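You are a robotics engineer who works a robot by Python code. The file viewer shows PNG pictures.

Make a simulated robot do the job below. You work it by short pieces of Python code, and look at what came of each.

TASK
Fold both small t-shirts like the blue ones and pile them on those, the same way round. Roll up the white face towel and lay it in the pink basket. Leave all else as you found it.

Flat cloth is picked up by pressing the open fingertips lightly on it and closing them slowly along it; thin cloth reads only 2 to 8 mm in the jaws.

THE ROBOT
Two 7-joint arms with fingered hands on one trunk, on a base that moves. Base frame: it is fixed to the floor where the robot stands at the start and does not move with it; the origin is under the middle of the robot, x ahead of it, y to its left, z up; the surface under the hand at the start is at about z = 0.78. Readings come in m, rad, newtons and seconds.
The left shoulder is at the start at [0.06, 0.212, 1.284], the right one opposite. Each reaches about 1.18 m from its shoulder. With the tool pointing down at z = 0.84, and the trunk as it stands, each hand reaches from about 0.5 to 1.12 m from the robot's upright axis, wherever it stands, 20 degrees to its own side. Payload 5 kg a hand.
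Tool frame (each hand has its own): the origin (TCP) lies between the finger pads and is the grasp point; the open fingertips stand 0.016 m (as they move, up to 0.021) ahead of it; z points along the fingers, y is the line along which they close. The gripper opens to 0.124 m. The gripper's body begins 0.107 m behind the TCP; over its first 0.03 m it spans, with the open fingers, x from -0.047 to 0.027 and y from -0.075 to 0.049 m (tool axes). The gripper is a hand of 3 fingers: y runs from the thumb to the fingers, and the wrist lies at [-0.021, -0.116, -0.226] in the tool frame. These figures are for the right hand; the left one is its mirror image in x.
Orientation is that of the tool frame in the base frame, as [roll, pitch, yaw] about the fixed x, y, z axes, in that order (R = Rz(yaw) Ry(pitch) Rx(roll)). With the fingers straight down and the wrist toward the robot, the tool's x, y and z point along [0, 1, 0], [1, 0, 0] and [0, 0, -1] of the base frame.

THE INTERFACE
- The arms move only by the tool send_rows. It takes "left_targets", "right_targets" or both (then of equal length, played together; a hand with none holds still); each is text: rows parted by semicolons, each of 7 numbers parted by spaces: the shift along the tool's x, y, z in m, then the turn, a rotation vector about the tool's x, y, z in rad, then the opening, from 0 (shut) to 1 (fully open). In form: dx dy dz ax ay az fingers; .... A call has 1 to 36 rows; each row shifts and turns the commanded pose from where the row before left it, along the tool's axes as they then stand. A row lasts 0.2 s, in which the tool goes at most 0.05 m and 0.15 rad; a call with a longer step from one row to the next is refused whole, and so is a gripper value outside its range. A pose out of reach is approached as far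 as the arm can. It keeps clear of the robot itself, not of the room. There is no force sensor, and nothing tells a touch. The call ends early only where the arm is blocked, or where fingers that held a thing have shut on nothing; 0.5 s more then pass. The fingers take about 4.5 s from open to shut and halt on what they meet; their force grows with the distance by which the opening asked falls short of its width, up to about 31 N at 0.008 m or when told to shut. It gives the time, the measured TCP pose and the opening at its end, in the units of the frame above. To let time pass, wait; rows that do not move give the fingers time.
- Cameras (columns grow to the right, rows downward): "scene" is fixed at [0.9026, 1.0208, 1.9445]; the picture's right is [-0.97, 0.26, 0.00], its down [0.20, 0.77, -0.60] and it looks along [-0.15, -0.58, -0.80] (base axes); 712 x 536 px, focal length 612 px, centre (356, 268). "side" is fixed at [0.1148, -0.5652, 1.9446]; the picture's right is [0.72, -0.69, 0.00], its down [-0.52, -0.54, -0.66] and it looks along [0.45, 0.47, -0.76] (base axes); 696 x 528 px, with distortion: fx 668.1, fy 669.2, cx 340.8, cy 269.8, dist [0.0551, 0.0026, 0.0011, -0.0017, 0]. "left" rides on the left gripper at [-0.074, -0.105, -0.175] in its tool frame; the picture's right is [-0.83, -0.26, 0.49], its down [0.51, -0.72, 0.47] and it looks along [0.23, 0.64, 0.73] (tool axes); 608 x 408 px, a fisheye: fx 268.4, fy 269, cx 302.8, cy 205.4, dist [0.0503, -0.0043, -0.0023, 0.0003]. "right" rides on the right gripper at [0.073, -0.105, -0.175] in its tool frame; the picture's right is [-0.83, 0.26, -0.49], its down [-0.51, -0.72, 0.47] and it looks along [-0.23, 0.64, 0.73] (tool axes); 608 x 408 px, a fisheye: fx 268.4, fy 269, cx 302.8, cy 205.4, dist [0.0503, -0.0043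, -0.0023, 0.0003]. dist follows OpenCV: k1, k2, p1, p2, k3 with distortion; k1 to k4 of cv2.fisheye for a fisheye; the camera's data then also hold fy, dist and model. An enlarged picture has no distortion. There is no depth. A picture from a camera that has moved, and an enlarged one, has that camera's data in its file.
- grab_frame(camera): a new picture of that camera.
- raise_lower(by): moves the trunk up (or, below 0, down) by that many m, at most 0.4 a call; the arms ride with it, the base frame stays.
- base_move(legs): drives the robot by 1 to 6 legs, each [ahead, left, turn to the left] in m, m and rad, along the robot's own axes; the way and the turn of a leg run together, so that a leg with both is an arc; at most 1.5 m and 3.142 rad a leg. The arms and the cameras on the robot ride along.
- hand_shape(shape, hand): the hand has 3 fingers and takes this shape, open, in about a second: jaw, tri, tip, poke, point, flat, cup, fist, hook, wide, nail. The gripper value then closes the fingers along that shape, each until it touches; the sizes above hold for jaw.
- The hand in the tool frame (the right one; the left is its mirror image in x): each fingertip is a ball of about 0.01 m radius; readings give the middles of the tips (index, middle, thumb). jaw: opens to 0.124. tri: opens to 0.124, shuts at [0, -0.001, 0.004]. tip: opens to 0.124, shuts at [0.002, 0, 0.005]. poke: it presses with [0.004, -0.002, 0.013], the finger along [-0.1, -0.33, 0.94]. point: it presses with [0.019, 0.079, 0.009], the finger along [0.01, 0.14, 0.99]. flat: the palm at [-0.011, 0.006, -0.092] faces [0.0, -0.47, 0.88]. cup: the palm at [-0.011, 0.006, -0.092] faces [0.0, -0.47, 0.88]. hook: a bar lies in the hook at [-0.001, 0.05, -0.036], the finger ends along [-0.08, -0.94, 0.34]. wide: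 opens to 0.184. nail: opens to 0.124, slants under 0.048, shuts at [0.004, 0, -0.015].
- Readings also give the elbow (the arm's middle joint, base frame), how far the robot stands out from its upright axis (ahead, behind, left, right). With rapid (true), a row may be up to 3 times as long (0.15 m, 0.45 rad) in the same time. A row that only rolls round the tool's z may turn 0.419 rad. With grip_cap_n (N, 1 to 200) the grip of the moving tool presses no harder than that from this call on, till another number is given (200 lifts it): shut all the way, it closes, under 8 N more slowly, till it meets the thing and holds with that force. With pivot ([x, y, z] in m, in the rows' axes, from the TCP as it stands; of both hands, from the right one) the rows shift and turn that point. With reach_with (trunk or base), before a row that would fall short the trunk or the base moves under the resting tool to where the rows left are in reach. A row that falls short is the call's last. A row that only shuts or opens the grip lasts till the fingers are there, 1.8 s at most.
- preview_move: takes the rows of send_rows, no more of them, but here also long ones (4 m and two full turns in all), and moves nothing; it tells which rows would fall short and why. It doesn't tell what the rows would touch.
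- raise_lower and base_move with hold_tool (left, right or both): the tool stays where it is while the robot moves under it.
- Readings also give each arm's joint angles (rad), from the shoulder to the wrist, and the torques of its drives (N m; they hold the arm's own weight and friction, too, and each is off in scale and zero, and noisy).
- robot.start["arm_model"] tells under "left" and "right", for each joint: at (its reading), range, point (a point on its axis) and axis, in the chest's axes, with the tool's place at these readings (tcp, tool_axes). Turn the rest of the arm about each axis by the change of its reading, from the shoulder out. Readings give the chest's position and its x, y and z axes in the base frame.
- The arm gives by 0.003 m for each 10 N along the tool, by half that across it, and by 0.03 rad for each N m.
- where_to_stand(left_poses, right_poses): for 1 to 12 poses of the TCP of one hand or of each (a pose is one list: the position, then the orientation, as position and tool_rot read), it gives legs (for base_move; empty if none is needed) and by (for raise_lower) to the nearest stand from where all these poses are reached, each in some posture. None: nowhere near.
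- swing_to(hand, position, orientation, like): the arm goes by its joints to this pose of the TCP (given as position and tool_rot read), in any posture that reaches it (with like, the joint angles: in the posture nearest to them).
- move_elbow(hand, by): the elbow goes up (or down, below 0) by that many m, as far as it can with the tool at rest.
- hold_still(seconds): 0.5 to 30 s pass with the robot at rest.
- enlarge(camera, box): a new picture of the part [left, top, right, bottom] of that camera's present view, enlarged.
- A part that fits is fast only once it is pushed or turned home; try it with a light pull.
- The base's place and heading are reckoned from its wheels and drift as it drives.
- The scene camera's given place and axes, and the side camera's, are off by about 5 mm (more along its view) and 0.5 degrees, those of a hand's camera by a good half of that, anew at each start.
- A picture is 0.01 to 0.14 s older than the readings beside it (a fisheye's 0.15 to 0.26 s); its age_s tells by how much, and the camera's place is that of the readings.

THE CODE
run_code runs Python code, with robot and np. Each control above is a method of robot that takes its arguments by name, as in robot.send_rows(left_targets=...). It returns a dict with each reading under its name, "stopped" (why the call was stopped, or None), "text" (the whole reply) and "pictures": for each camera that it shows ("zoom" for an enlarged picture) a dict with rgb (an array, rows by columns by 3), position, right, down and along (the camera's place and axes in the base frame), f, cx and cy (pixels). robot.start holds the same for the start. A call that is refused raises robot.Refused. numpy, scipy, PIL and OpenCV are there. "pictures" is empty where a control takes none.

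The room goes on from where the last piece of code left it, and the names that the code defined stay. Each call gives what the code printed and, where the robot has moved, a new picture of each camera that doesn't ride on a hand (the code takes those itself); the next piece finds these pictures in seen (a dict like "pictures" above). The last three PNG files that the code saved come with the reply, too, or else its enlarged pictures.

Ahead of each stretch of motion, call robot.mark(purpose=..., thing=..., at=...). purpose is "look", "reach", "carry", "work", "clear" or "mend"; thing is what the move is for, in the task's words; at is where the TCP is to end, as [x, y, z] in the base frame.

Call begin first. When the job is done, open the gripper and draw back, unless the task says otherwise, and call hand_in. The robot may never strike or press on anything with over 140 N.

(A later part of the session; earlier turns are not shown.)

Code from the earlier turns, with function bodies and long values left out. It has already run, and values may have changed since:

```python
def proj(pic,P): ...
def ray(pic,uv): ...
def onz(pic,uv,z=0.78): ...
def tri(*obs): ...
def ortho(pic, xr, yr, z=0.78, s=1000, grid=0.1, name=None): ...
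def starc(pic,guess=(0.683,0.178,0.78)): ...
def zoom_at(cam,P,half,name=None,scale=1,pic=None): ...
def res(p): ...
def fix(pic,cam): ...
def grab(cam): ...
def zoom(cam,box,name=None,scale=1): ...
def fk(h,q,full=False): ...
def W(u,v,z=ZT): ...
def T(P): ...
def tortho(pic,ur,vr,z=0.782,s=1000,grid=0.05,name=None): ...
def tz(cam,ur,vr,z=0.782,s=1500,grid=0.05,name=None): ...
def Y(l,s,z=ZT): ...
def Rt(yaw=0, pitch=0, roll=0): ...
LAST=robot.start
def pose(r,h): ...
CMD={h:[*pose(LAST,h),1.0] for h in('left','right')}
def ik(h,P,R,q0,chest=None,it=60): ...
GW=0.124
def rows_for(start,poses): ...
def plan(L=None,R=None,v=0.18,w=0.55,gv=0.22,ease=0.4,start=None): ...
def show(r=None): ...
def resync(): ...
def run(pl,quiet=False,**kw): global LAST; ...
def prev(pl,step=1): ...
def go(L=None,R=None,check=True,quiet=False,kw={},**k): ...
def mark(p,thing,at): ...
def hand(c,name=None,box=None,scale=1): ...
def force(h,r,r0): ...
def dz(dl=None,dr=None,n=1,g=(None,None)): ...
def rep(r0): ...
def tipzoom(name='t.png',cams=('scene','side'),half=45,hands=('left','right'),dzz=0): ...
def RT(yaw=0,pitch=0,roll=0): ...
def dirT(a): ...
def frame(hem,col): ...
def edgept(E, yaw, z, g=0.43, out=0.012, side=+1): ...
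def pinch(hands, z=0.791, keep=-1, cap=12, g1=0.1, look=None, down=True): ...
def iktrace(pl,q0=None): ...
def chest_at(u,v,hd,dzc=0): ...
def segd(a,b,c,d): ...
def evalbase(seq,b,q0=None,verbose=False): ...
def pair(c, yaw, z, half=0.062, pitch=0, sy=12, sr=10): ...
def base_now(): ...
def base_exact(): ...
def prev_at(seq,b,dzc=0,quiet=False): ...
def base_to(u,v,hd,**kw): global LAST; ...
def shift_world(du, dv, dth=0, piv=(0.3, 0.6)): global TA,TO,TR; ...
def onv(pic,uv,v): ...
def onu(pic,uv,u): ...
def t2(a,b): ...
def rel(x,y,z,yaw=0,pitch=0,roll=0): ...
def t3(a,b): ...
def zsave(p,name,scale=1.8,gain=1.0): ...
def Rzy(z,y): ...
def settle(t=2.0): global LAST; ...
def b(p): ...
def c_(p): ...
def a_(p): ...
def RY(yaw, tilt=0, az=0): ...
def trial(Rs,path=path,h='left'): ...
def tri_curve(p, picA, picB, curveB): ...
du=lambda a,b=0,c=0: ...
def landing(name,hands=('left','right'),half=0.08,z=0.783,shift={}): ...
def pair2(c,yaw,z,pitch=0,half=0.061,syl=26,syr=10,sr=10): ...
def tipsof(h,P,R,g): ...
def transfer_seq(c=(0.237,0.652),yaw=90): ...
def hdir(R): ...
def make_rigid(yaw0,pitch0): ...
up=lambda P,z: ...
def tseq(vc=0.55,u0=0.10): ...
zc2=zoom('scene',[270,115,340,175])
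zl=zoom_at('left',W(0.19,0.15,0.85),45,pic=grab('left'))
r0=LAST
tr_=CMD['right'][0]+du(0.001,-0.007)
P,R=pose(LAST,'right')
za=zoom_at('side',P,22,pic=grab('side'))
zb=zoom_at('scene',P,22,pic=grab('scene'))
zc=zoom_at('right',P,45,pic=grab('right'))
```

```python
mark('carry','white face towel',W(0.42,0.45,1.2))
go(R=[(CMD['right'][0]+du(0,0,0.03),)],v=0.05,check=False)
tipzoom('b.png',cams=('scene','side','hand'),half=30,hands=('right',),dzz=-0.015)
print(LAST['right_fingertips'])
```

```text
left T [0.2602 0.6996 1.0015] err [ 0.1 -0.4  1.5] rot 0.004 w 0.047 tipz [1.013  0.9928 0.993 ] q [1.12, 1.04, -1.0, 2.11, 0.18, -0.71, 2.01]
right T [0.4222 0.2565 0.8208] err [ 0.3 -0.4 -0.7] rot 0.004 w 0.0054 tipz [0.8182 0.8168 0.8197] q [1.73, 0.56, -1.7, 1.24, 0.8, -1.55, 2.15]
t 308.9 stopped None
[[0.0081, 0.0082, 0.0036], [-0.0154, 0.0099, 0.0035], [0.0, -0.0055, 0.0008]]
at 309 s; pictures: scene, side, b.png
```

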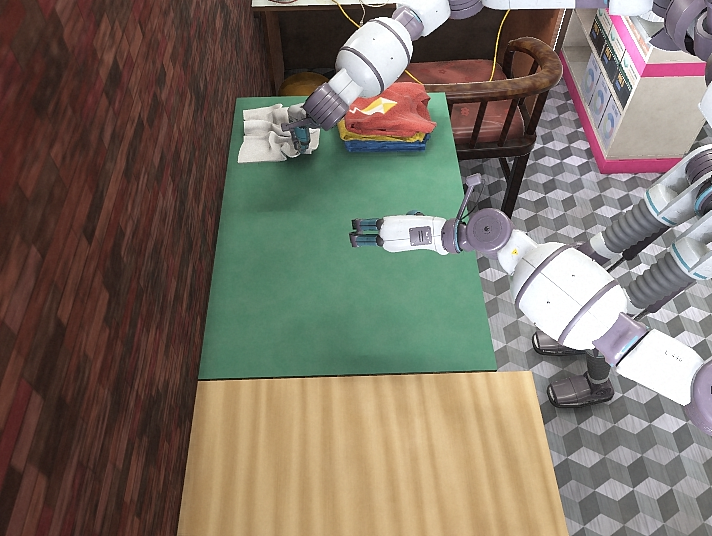

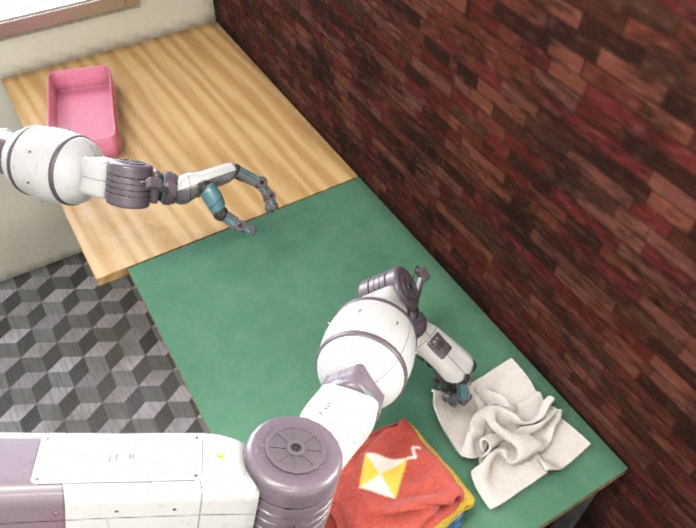

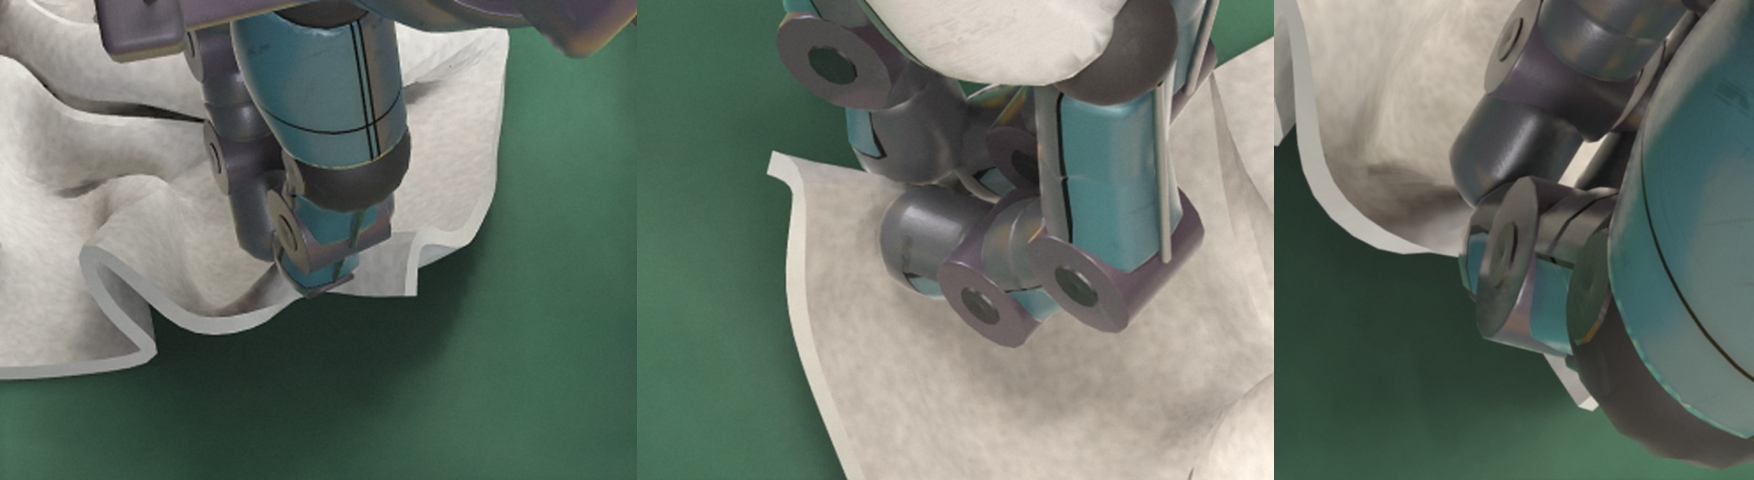

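```python
Rw=[(W(0.43,0.265,0.90),RT(-68,3,-4)),(W(0.44,0.29,1.02),RT(-50,6,-4)),(W(0.44,0.36,1.14),RT(-25,12,-3)),(W(0.42,0.45,1.19),RT(0,15,0))]
pl=plan(R=Rw,v=[0.07,0.1,0.12,0.1],w=0.5)
if prev(pl):
    run(pl); settle(0.8)
    print(LAST['right_fingertips'])
    zc=zoom('scene',[210,30,390,240]); zsave(zc,'a.png',1.6,1.0)
    pL=hand('left','b.png')
    zs=zoom('side',[300,130,540,400]); zsave(zs,'c.png',1.6,0.95)
```

```text
25 rows; every row is in reach
!! time_s: 312.7
left_position: [0.6655, 0.2345, 1.0008]
left_tool_rot: [2.794, 0.876, 1.502]
left_grip_width: 0.047
left_shape: jaw
left_fingertips: [[-0.0093, 0.0341, 0.0052], [0.0165, 0.0325, 0.0053], [-0.0007, -0.0342, 0.0026]]
left_joint angles: [1.117, 1.035, -1.004, 2.112, 0.175, -0.705, 2.016]
left_joint torques: [28.92, 14.71, 15.91, 8.74, -1.5, 0.86, 0.22]
left_elbow: [0.274, 0.7789, 1.0961]
right_position: [0.7585, -0.166, 1.1022]
right_tool_rot: [2.967, -0.06, 0.752]
right_grip_width: 0.0
right_shape: jaw
right_fingertips: [[0.0098, 0.0083, 0.0044], [-0.0157, 0.0052, 0.0031], [-0.0006
left T [0.2596 0.6999 1.0008] err [-0.4 -0.   0.8] rot 0.006 w 0.047 tipz [1.0123 0.992  0.9923] q [1.12, 1.03, -1.0, 2.11, 0.18, -0.7, 2.02]
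right T [0.4423 0.3315 1.1022] err [  -5.6 -120.4  -87.8] rot 0.593 w 0.0 tipz [1.0999 1.0991 1.0986] q [2.06, 0.69, -1.67, 1.57, 0.82, -1.46, 1.61]
t 312.7 stopped stopped in row 17 (right hand): the held thing left the tool; the commanded pose is now the measured one
[[0.0095, 0.0082, 0.0049], [-0.0167, 0.0055, 0.0035], [0.0006, -0.007, 0.0028]]
at 314 s; pictures: scene, side, a.png, b.png, c.png
```

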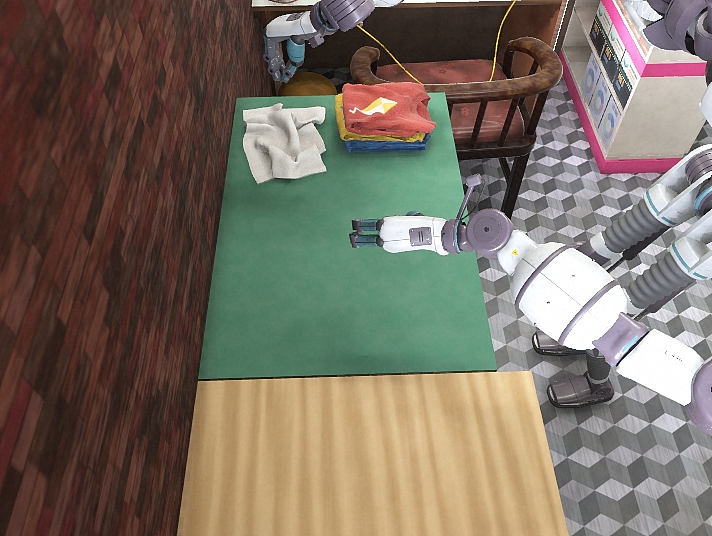

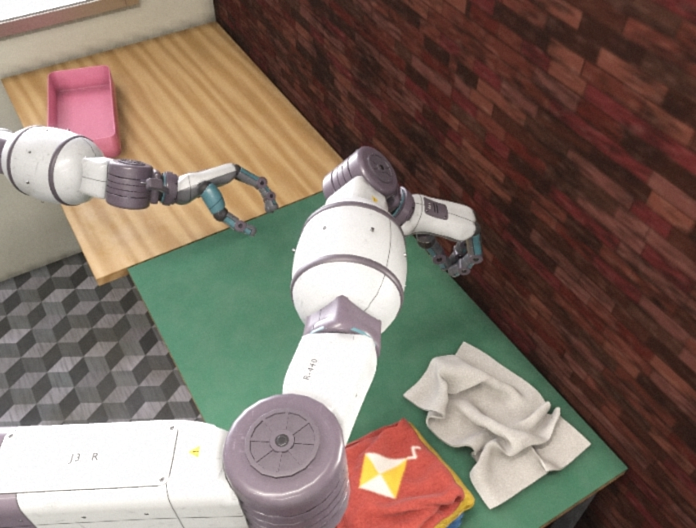

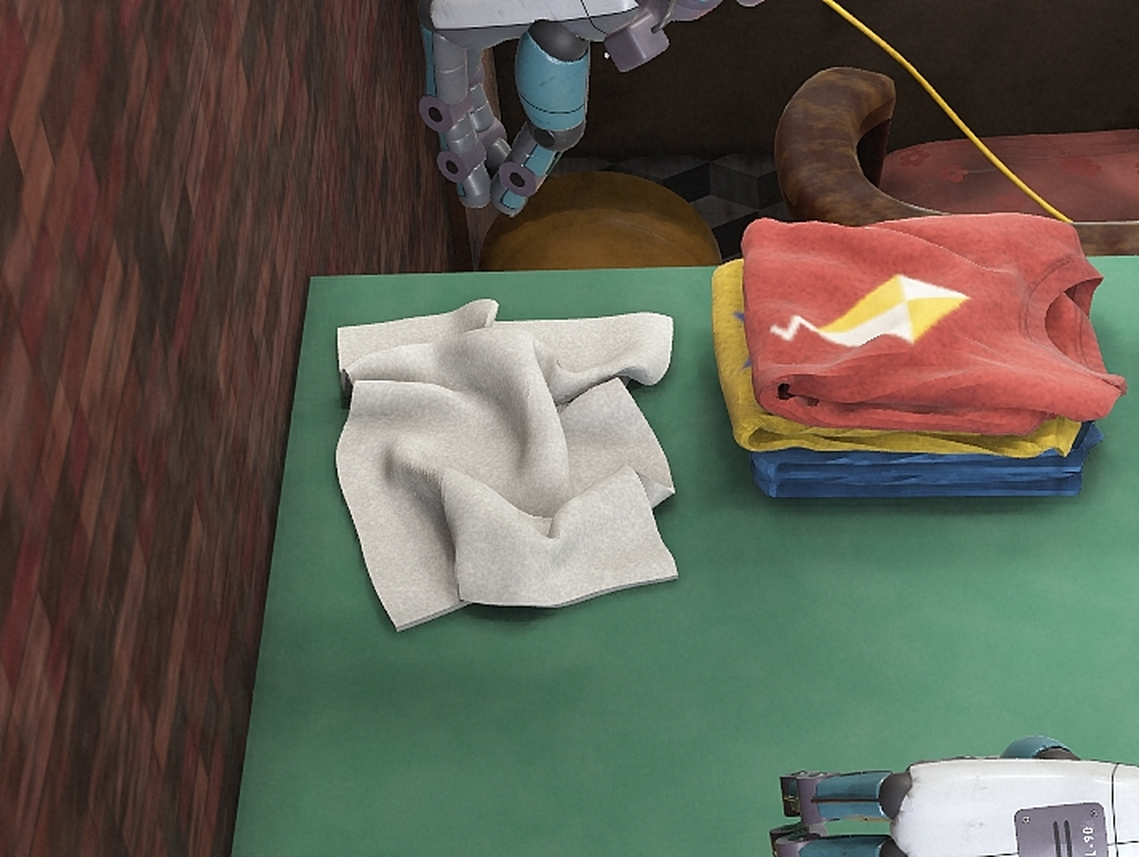

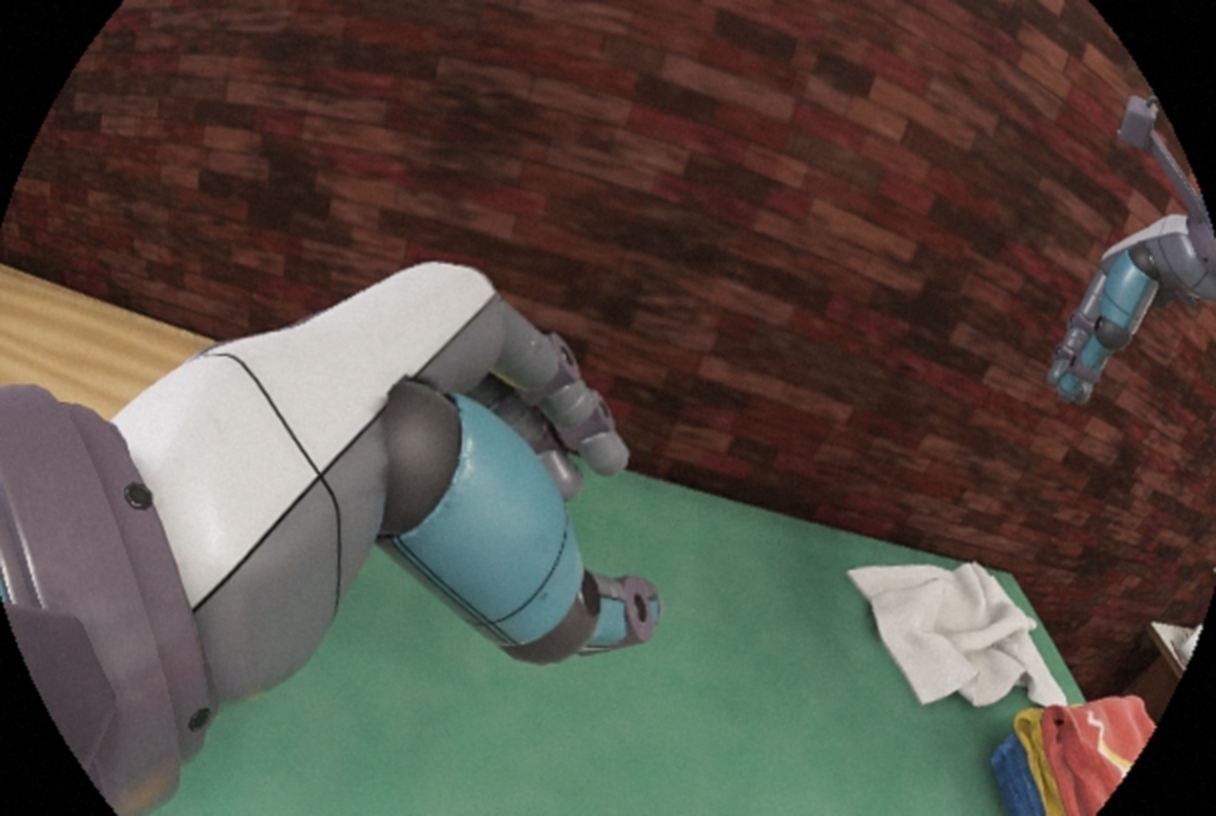

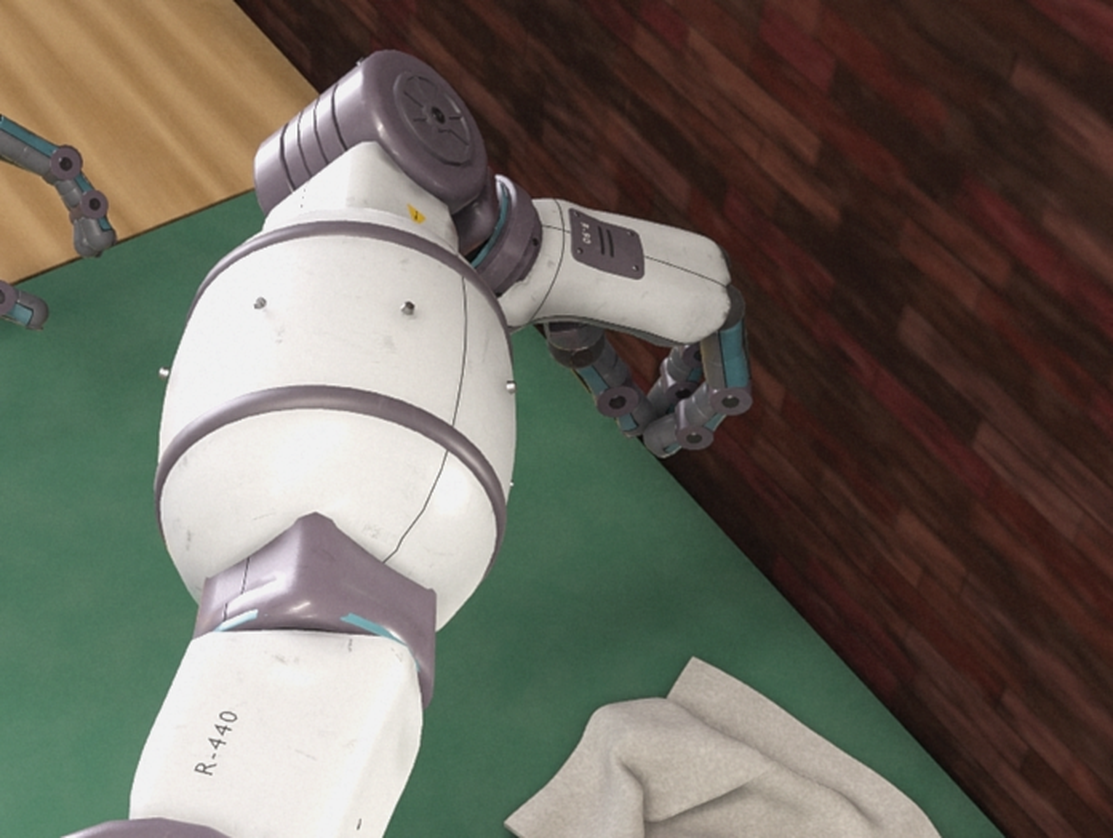

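```python
resync(); CMD['left'][0]=W(0.26,0.70,1.0); CMD['left'][1]=Rzy((0.45,-0.65,-0.6),(1,0.4,0.2))
pa=tz('scene',(0.30,0.66),(0.0,0.42),0.783,2600,0.02,name='a.png')
pb=tz('side',(0.30,0.66),(0.0,0.42),0.783,2600,0.02,name='b.png')
pR=grab('right'); zr=zoom_at('right',W(0.46,0.27,0.79),75,pic=pR); zsave(zr,'c.png',1.8,1.0)
```

```text
at 314 s; pictures: a.png, b.png, c.png
```

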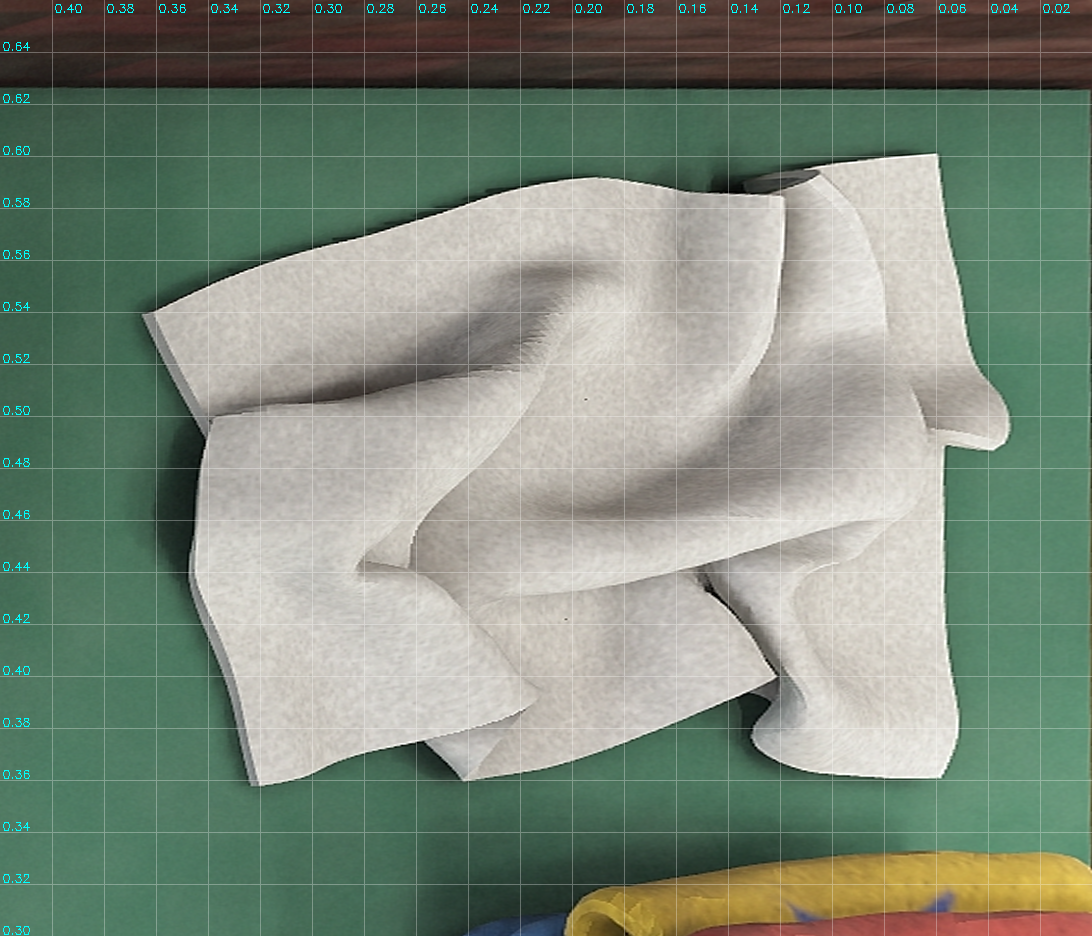

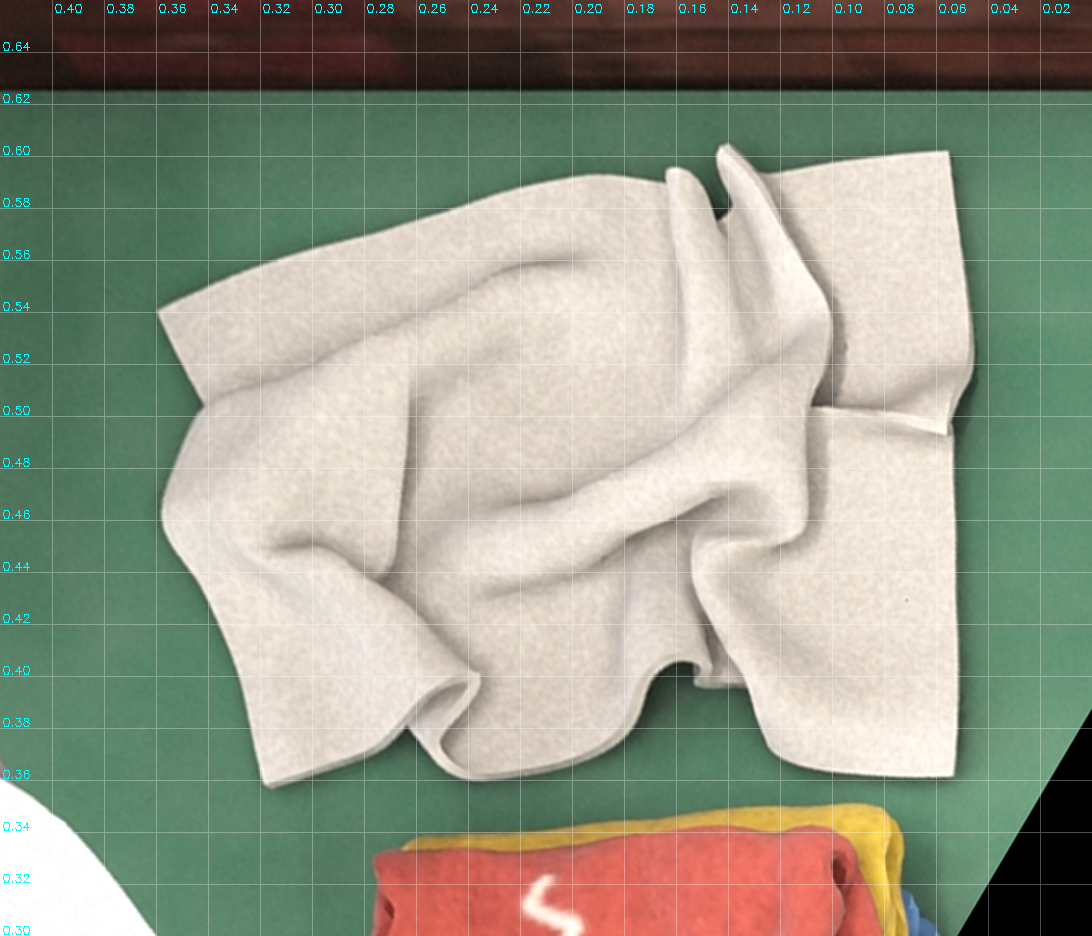

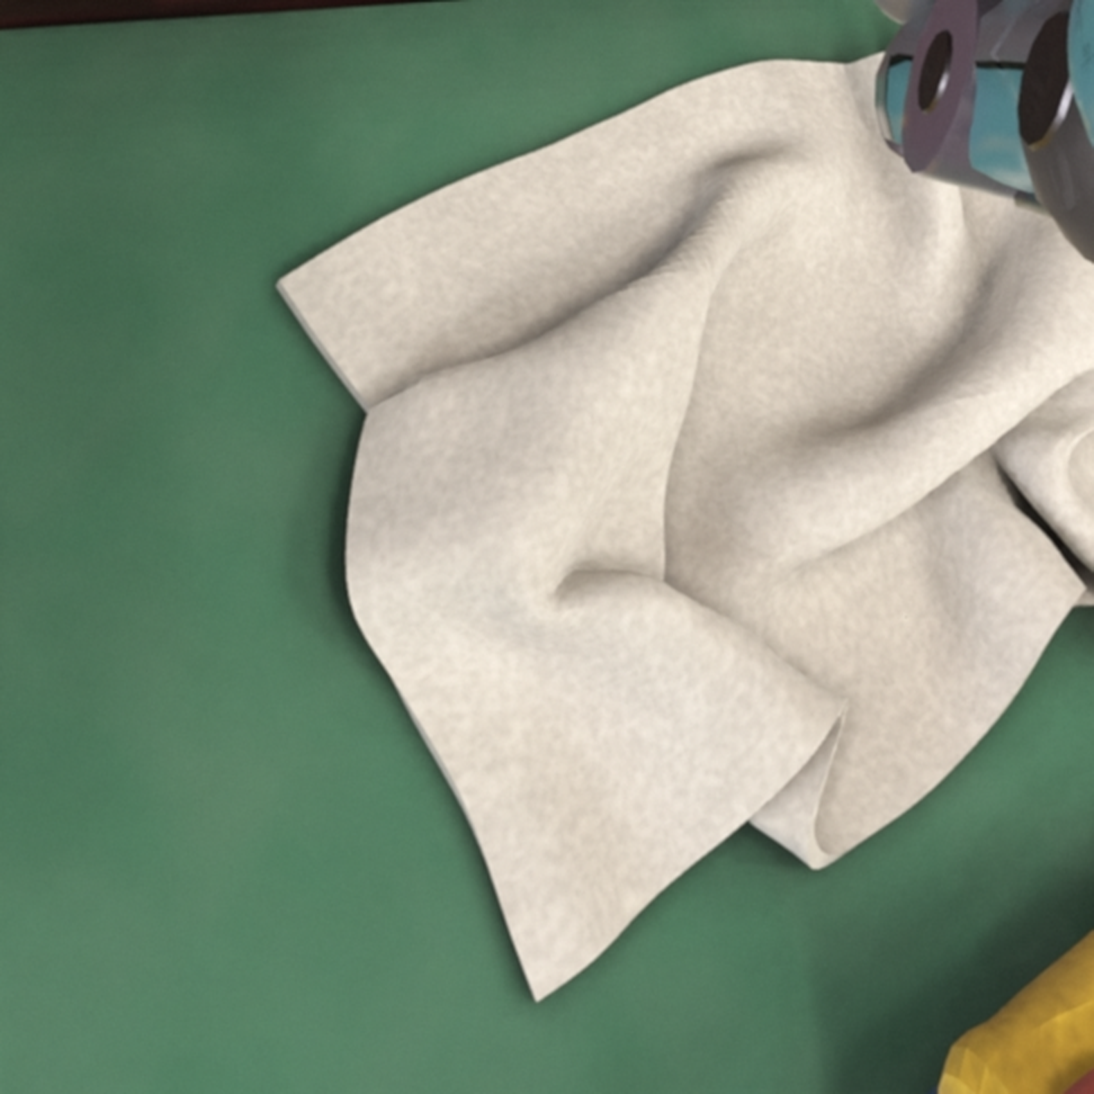

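```python
GT=0.56
RRt=RT(102,-1,9); RLt=RT(-80,2.5,0)
PRt=edgept((0.526,0.355),102,0.791,GT,0.013,+1); PLt=edgept((0.386,0.327),-80,0.791,GT,0.013,-1)
print(T(PLt),T(PRt)); print(tipsof('left',PLt,RLt,GT).round(4),tipsof('right',PRt,RRt,GT).round(4))
def tseq(vc=0.56,u0=0.15):
    return {'left':[(W(0.3,0.52,0.98),RT(-40,10,15)),(W(0.36,0.36,0.92),RT(-70,0,5)),(up(PLt,0.85),RLt),(PLt,RLt),(up(PLt,0.95),RLt),(W(0.36,0.50,1.12),RY(-110,20,0)),(W(0.52,vc+0.115,1.16),RY(-165,40,0)),(W(0.34,vc+0.115,1.02),RY(-165,30,0)),(W(u0,vc+0.115,0.81),RY(-165,10,0)),(W(u0+0.03,vc+0.115,0.80),RY(-165,0,0)),(W(u0+0.15,vc+0.115,0.82),RY(-165,0,0))],
     'right':[(W(0.48,0.33,1.02),RT(15,5,0)),(W(0.52,0.32,0.93),RT(70,0,5)),(up(PRt,0.85),RRt),(PRt,RRt),(up(PRt,0.95),RRt),(W(0.53,0.38,1.12),RT(60,12,5)),(W(0.52,vc-0.115,1.16),RT(5,25,0)),(W(0.34,vc-0.115,1.02),RT(5,25,0)),(W(u0,vc-0.115,0.81),RT(5,10,0)),(W(u0+0.03,vc-0.115,0.80),RT(5,0,0)),(W(u0+0.4,vc-0.115,0.82),RT(5,0,0))]}
sq=tseq();q0={h:LAST[h+'_joint angles'] for h in('left','right')}
for bb in [(-0.40,0.50,3),(-0.38,0.50,3),(-0.36,0.50,3),(-0.38,0.46,6),(-0.38,0.52,8)]:
    print(bb,evalbase(sq,bb,q0)); prev_at(sq,bb)
print(evalbase(sq,(-0.37,0.50,3),q0,verbose=True))
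```

```text
[0.39150812 0.2957619  0.791     ] [0.53259496 0.32397316 0.791     ]
[[0.391  0.2496 0.788 ]
 [0.4147 0.2537 0.788 ]
 [0.3837 0.3401 0.7855]] [[0.5158 0.3665 0.7839]
 [0.5389 0.3715 0.7877]
 [0.5425 0.2798 0.7883]]
(-0.4, 0.5, 3) (np.float64(0.0002), np.float64(0.21), np.float64(0.225))
(-0.4, 0.5, 3) every row is in reach
(-0.38, 0.5, 3) (np.float64(0.0002), np.float64(0.18), np.float64(0.238))
(-0.38, 0.5, 3) every row is in reach
(-0.36, 0.5, 3) (np.float64(0.0002), np.float64(0.14), np.float64(0.245))
(-0.36, 0.5, 3) every row is in reach
(-0.38, 0.46, 6) (np.float64(0.0002), np.float64(0.19), np.float64(0.247))
(-0.38, 0.46, 6) every row is in reach
(-0.38, 0.52, 8) (np.float64(0.0002), np.float64(0.13), np.float64(0.242))
(-0.38, 0.52, 8) every row is in reach
left 0 [ 1.93  0.8  -1.77  1.97  1.22 -0.53  0.64] 0.0000 elbowT [0.02 1.05 1.26]
left 1 [ 1.93  0.31 -1.81  1.47  1.77 -0.69 -0.2 ] 0.0002 elbowT [0.14 0.85 1.25]
left 2 [ 1.78  0.14 -1.75  1.21  1.82 -0.69 -0.56] 0.0000 elbowT [0.15 0.77 1.19]
left 3 [ 1.7   0.12 -1.75  1.13  1.82 -0.65 -0.63] 0.0000 elbowT [0.14 0.76 1.15]
left 4 [ 1.91  0.18 -1.72  1.29  1.85 -0.76 -0.47] 0.0000 elbowT [0.15 0.79 1.25]
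left 5 [ 2.1   0.57 -1.6   1.66  1.93 -1.04 -1.05] 0.0001 elbowT [0.09 0.96 1.33]
left 6 [ 2.16  0.49 -1.63  1.22  1.8  -1.51 -2.26] 0.0001 elbowT [0.1  0.93 1.36]
left 7 [ 2.05  0.72 -1.69  1.73  1.79 -1.42 -1.99] 0.0001 elbowT [0.05 1.02 1.31]
left 8 [ 1.78  0.78 -1.84  1.9   1.79 -1.32 -1.91] 0.0000 elbowT [0.02 1.04 1.21]
left 9 [ 1.76  0.68 -1.83  1.67  1.97 -1.45 -2.04] 0.0002 elbowT [0.05 1.01 1.19]
left 10 [ 1.79  0.52 -1.79  1.3   2.03 -1.6  -2.21] 0.0000 elbowT [0.09 0.94 1.2 ]
right 0 [ 2.01  0.89 -1.73  1.72  1.05 -0.88  0.84] 0.0000 elbowT [ 0.05 -0.04  1.29]
right 1 [ 1.84  0.74 -1.63  1.22  1.96 -0.88 -0.9 ] 0.0002 elbowT [0.09 0.02 1.23]
right 2 [ 1.71  0.55 -1.52  0.84  2.11 -1.19 -1.68] 0.0000 elbowT [0.13 0.1  1.18]
right 3 [ 1.65  0.49 -1.51  0.73  2.12 -1.17 -1.77] 0.0001 elbowT [0.13 0.12 1.14]
right 4 [ 1.83  0.6  -1.52  0.95  2.11 -1.25 -1.57] 0.0000 elbowT [0.12 0.07 1.22]
right 5 [ 2.04  0.78 -1.61  1.39  1.94 -0.78 -0.54] 0.0000 elbowT [ 0.08 -0.    1.31]
right 6 [ 2.14  0.71 -1.72  1.79  0.64 -1.06  1.36] 0.0001 elbowT [0.1  0.03 1.34]
right 7 [ 1.96  0.83 -1.83  2.24  0.28 -1.32  1.67] 0.0002 elbowT [ 0.07 -0.02  1.27]
right 8 [ 1.65  0.78 -2.02  2.35  0.09 -1.46  1.85] 0.0000 elbowT [ 0.05 -0.01  1.15]
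right 9 [ 1.72  0.78 -1.97  2.25  0.37 -1.31  1.75] 0.0002 elbowT [ 0.07 -0.    1.18]
right 10 [ 1.86  0.47 -1.91  1.27  0.94 -0.78  1.16] 0.0000 elbowT [0.15 0.13 1.22]
(np.float64(0.0002), np.float64(0.16), np.float64(0.242))
at 314 s; pictures: scene, side
```

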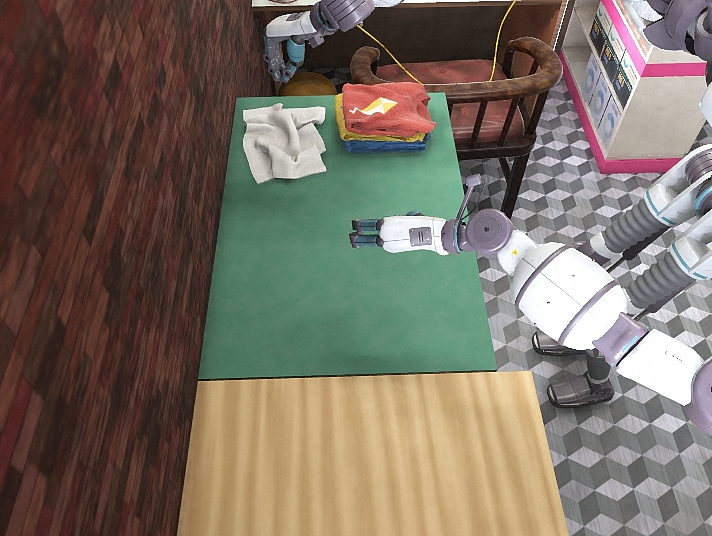

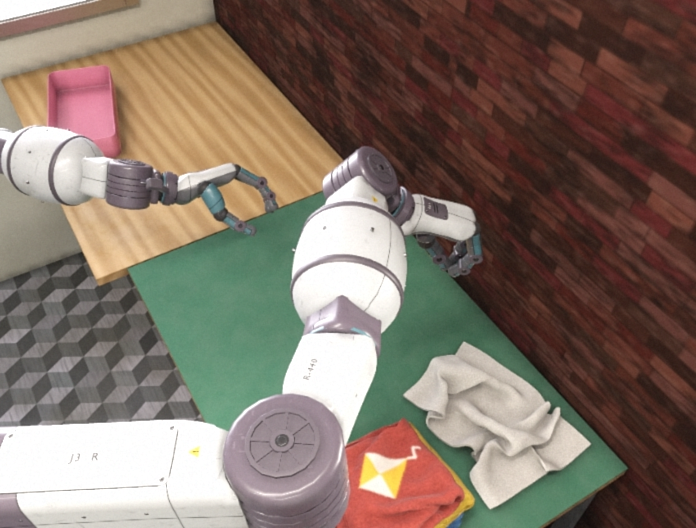

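```python
GL,GR=0.53,0.56
RRt=RT(102,-1,9); RLt=RT(-80,6,-5)
PRt=edgept((0.526,0.355),102,0.791,GR,0.013,+1); PLt=edgept((0.386,0.327),-80,0.791,GL,0.013,-1)
mark('mend','white face towel corners',PRt)
base_to(-0.40,0.505,2.7)
Lw=[(W(0.35,0.50,0.97),RT(-30,12,12),0.45),(W(0.375,0.35,0.91),RT(-68,7,-2),GL),(up(PLt,0.845),RLt,GL)]
Rw=[(W(0.505,0.315,1.02),RT(12,5,0),0.25),(W(0.525,0.32,0.93),RT(70,0,6),0.48),(up(PRt,0.845),RRt,GR)]
pl=plan(Lw,Rw,v=0.18,w=0.65,gv=0.25); iktrace(pl)
if prev(pl):
    run(pl)
    landing('c.png',half=0.09)
    pa=tz('scene',(0.30,0.66),(0.1,0.46),0.783,2400,0.02,name='a.png')
```

```text
base T [-0.402  0.506] hd 2.7 [-0.0178, 0.1979, -0.185] None
left T [0.3286 0.685  1.0017] err [0. 0. 0.] rot 0.000 w 0.047 tipz [1.0132 0.993  0.9932] q [1.12, 1.03, -1.0, 2.11, 0.18, -0.7, 2.02]
right T [0.5108 0.3162 1.1034] err [0. 0. 0.] rot 0.000 w 0.0 tipz [1.1006 1.0999 1.0995] q [2.06, 0.69, -1.67, 1.57, 0.82, -1.46, 1.61]
t 315.2 stopped None
left [ 1.71  0.15 -1.67  1.16  1.73 -0.64 -0.62] maxerr 0.0001 elbow [0.54 0.34 1.16] wrist [ 0.71 -0.05  1.06]
right [ 1.69  0.41 -1.44  0.56  2.08 -1.29 -1.8 ] maxerr 0.0001 elbow [ 0.4  -0.26  1.17] wrist [ 0.83 -0.31  1.07]
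23 rows; every row is in reach
left T [0.3925 0.2965 0.8441] err [ 1.  -1.4 -0.9] rot 0.004 w 0.0645 tipz [0.8427 0.8448 0.8373] q [1.7, 0.15, -1.66, 1.16, 1.7, -0.65, -0.61]
right T [0.5333 0.3238 0.8441] err [ 0.6 -0.3 -0.9] rot 0.005 w 0.0675 tipz [0.8366 0.8413 0.8414] q [1.67, 0.41, -1.38, 0.57, 2.03, -1.3, -1.79]
t 320.2 stopped None
at 320 s; pictures: scene, side, tmp.png, c.png, a.png
```

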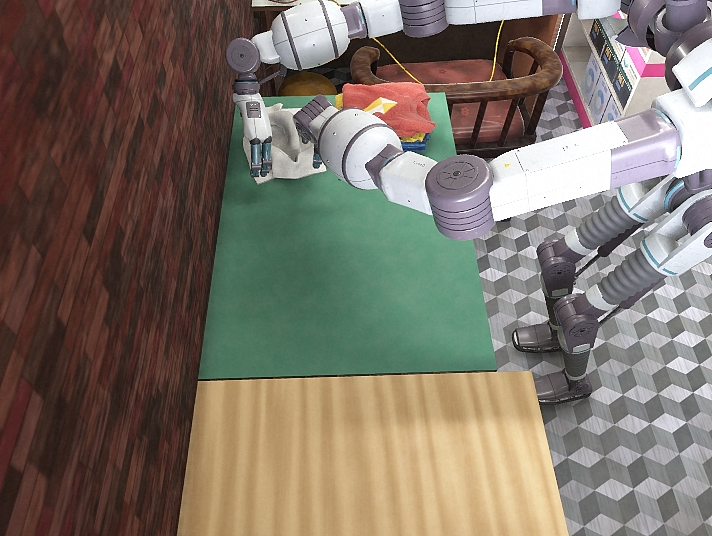

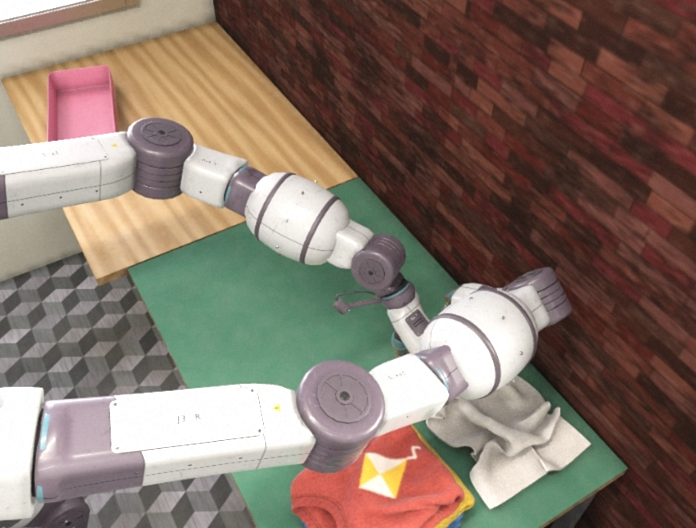

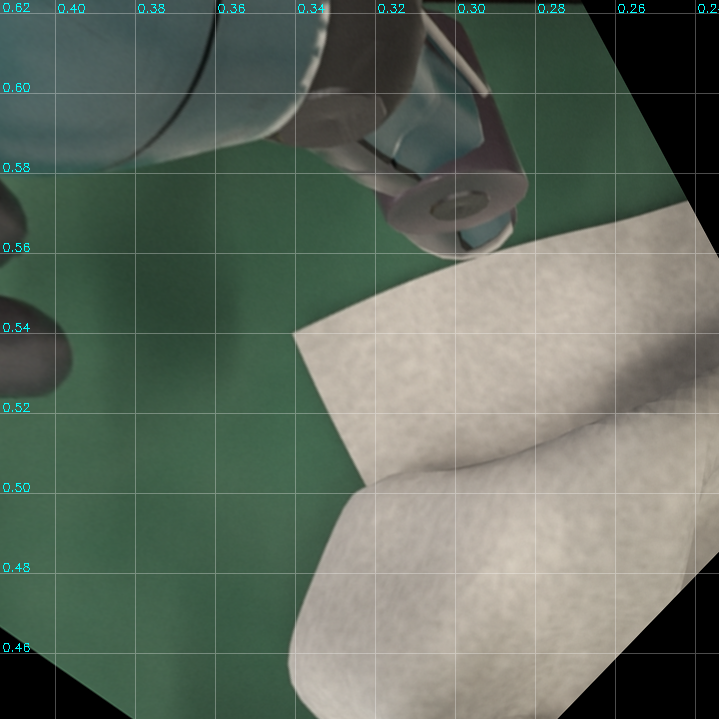

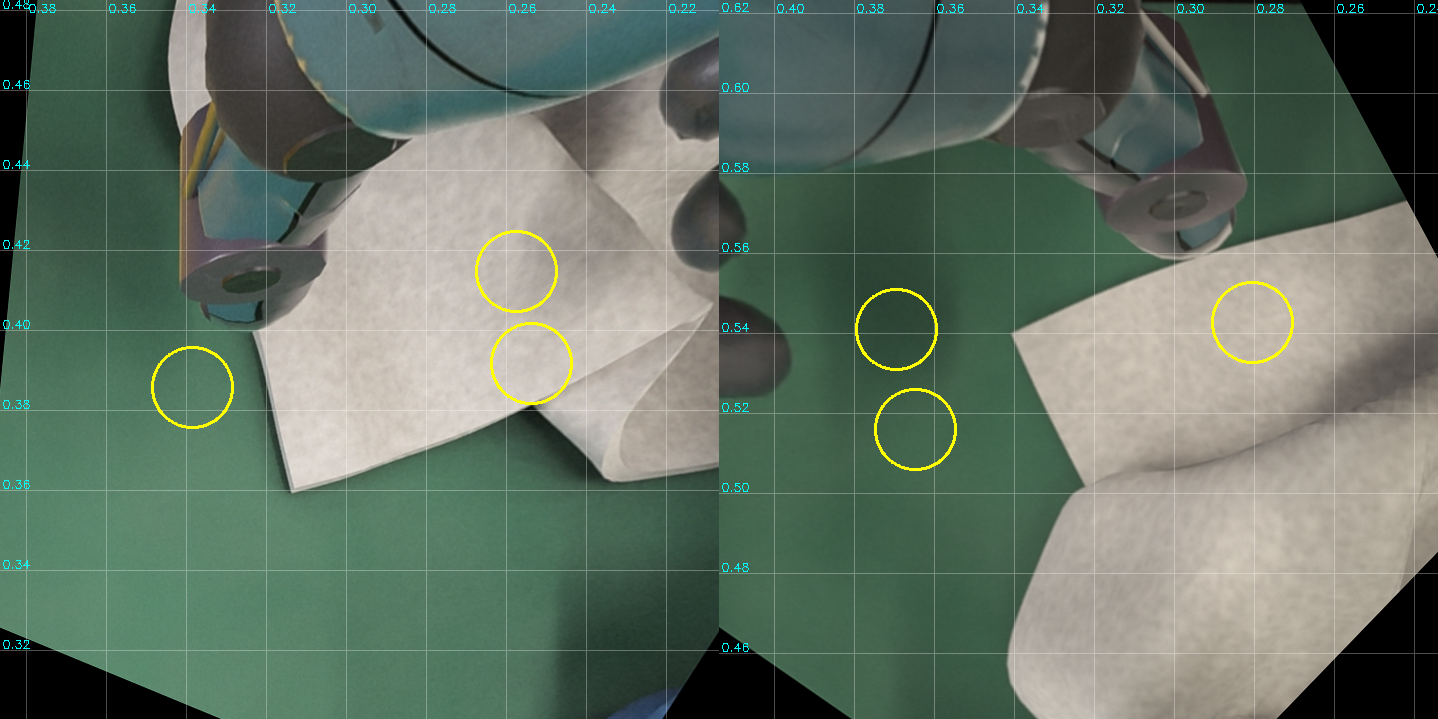

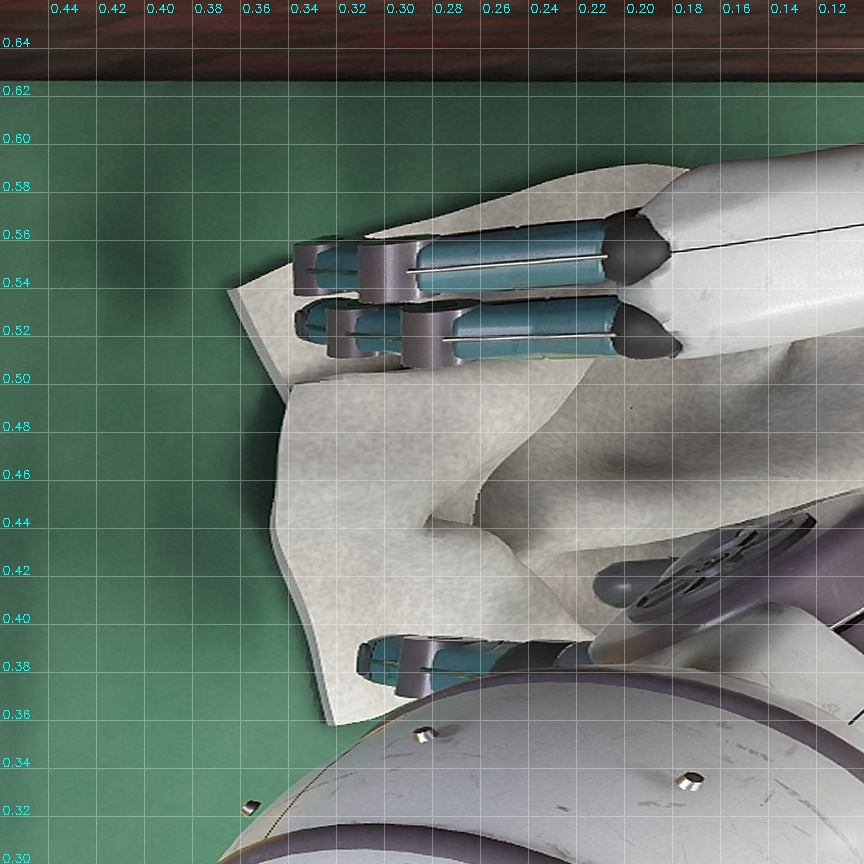

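```python
tl=CMD['left'][0]+du(0.0,-0.004); tr_=CMD['right'][0]+du(0.001,-0.013)
go([(up(tl,0.812),)],[(up(tr_,0.806),)],v=0.06,check=True)
landing('c.png',half=0.07)
tipzoom('b.png',cams=('scene',),half=30)
```

```text
6 rows; every row is in reach
left T [0.3918 0.2928 0.8102] err [ 0.4 -1.  -1.8] rot 0.002 w 0.0645 tipz [0.8088 0.8109 0.8034] q [1.65, 0.12, -1.65, 1.11, 1.7, -0.64, -0.65]
right T [0.5343 0.3108 0.8047] err [ 0.6 -0.3 -1.3] rot 0.003 w 0.0675 tipz [0.7971 0.8018 0.8021] q [1.64, 0.35, -1.35, 0.41, 2.02, -1.32, -1.9]
t 321.8 stopped None
at 322 s; pictures: scene, side, tmp.png, c.png, b.png
```

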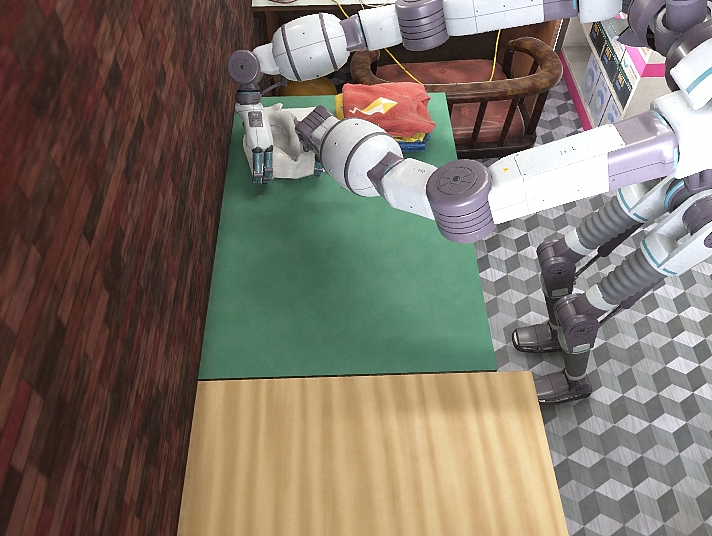

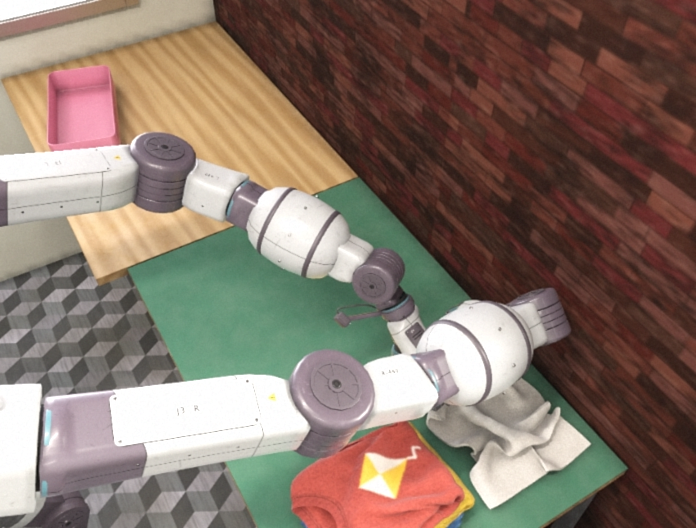

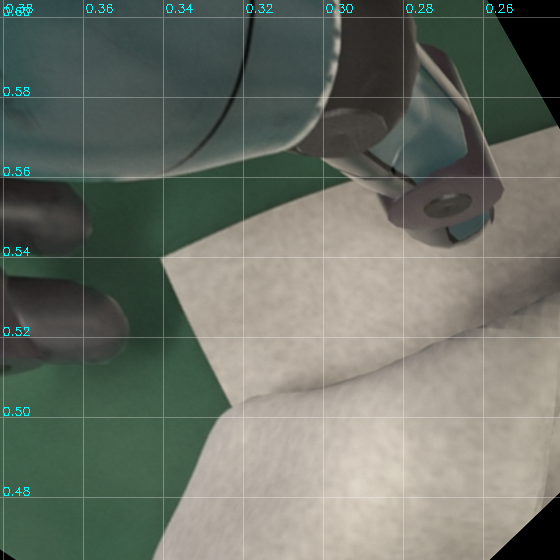

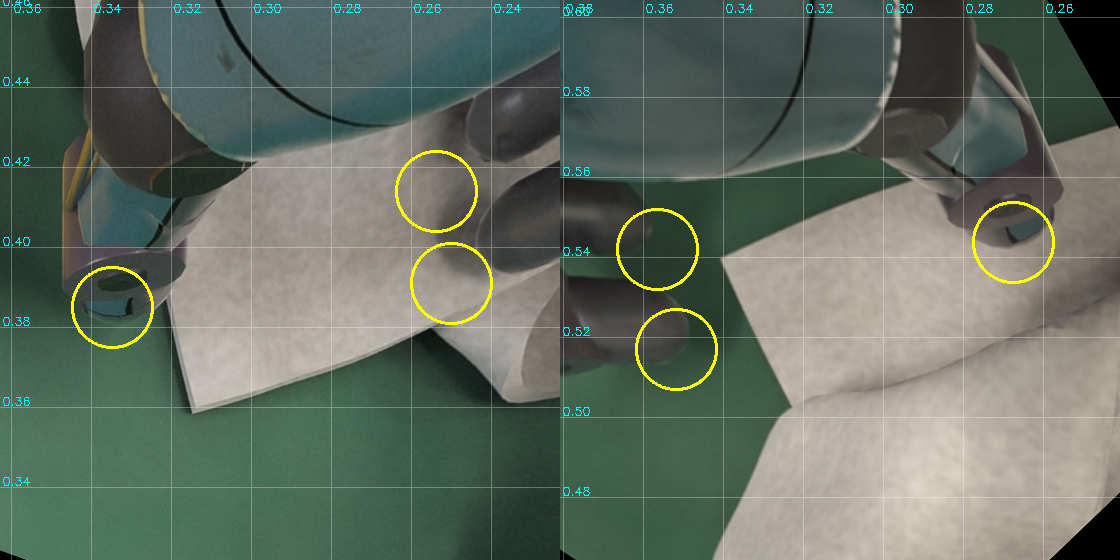

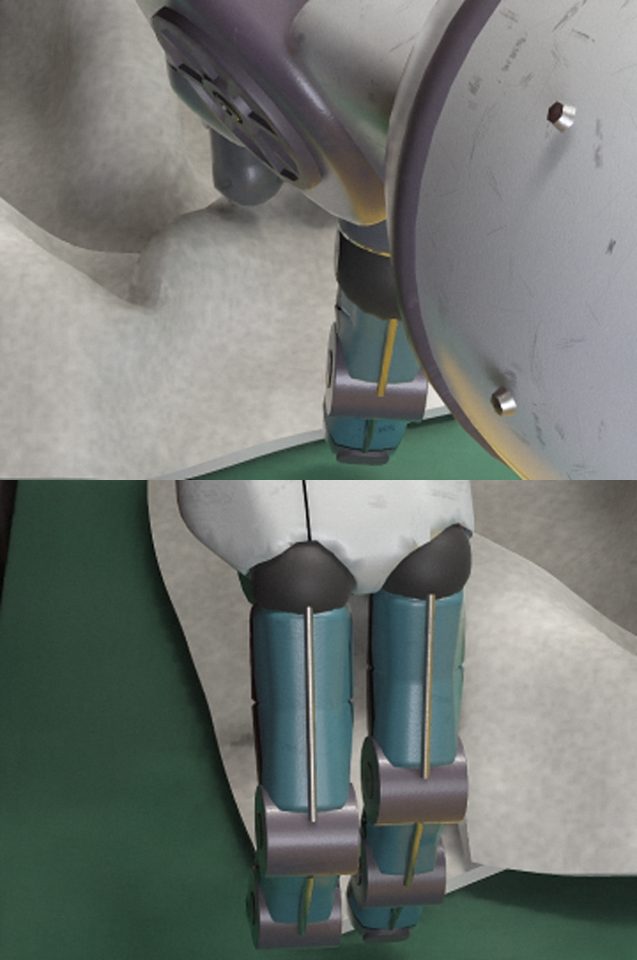

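```python
def zfor(h,R,g,tip,zt):
    t=tipsof(h,W(0,0,0),R,g); return zt-(t[2,2] if tip=='thumb' else min(t[0,2],t[1,2]))
r0=LAST
tl=CMD['left'][0].copy(); tr_=CMD['right'][0]+du(0.001,-0.005)
zl=zfor('left',RLt,GL,'thumb',0.7855); zr=zfor('right',RRt,GR,'fingers',0.785)
print(zl,zr)
ok=go([(up(tl,zl),)],[(up(tr_,zr),)],v=0.04,check=True,quiet=True);rep(r0)
RL2=RT(-80,10,-5);RR2=RT(102,-4,8)
PL2=up(tl+hdir(RLt)*(GL-0.12)*GW/2,zfor('left',RL2,0.12,'thumb',0.786)); PR2=up(tr_-hdir(RRt)*(GR-0.12)*GW/2,zfor('right',RR2,0.12,'fingers',0.7855))
if ok and go([(PL2,RL2,0.12)],[(PR2,RR2,0.12)],gv=0.16,ease=0.01,check=True,kw=dict(grip_cap_n=14)):
    tipzoom('b.png',cams=('scene','hand'),half=30)
    print(LAST['left_fingertips'],LAST['right_fingertips'])
```

```text
0.7934999352048425 0.7920563778076432
5 rows; every row is in reach
left cmd 0.7935 z 0.7991 tips [0.7976 0.7994 0.7925] w 0.0648 F [ 0.6  4.4 14.6] [-10.44  -1.67  -6.46  -0.72  -0.48  -1.46  -0.02]
right cmd 0.7921 z 0.7947 tips [0.7881 0.7921 0.7919] w 0.0678 F [1.5 0.8 6. ] [-5.64  0.74 -2.5  -1.47 -0.85 -0.24 -0.11]
14 rows; right hand would fall short: row 12 (row 12: the arm is stretched; short by 0.004 m and 0.0 rad; the last pose is in reach with the trunk moved by -0.05 m; with reach_with the robot looks for a place from which the rows are in reach)
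at 323 s; pictures: scene, side
```

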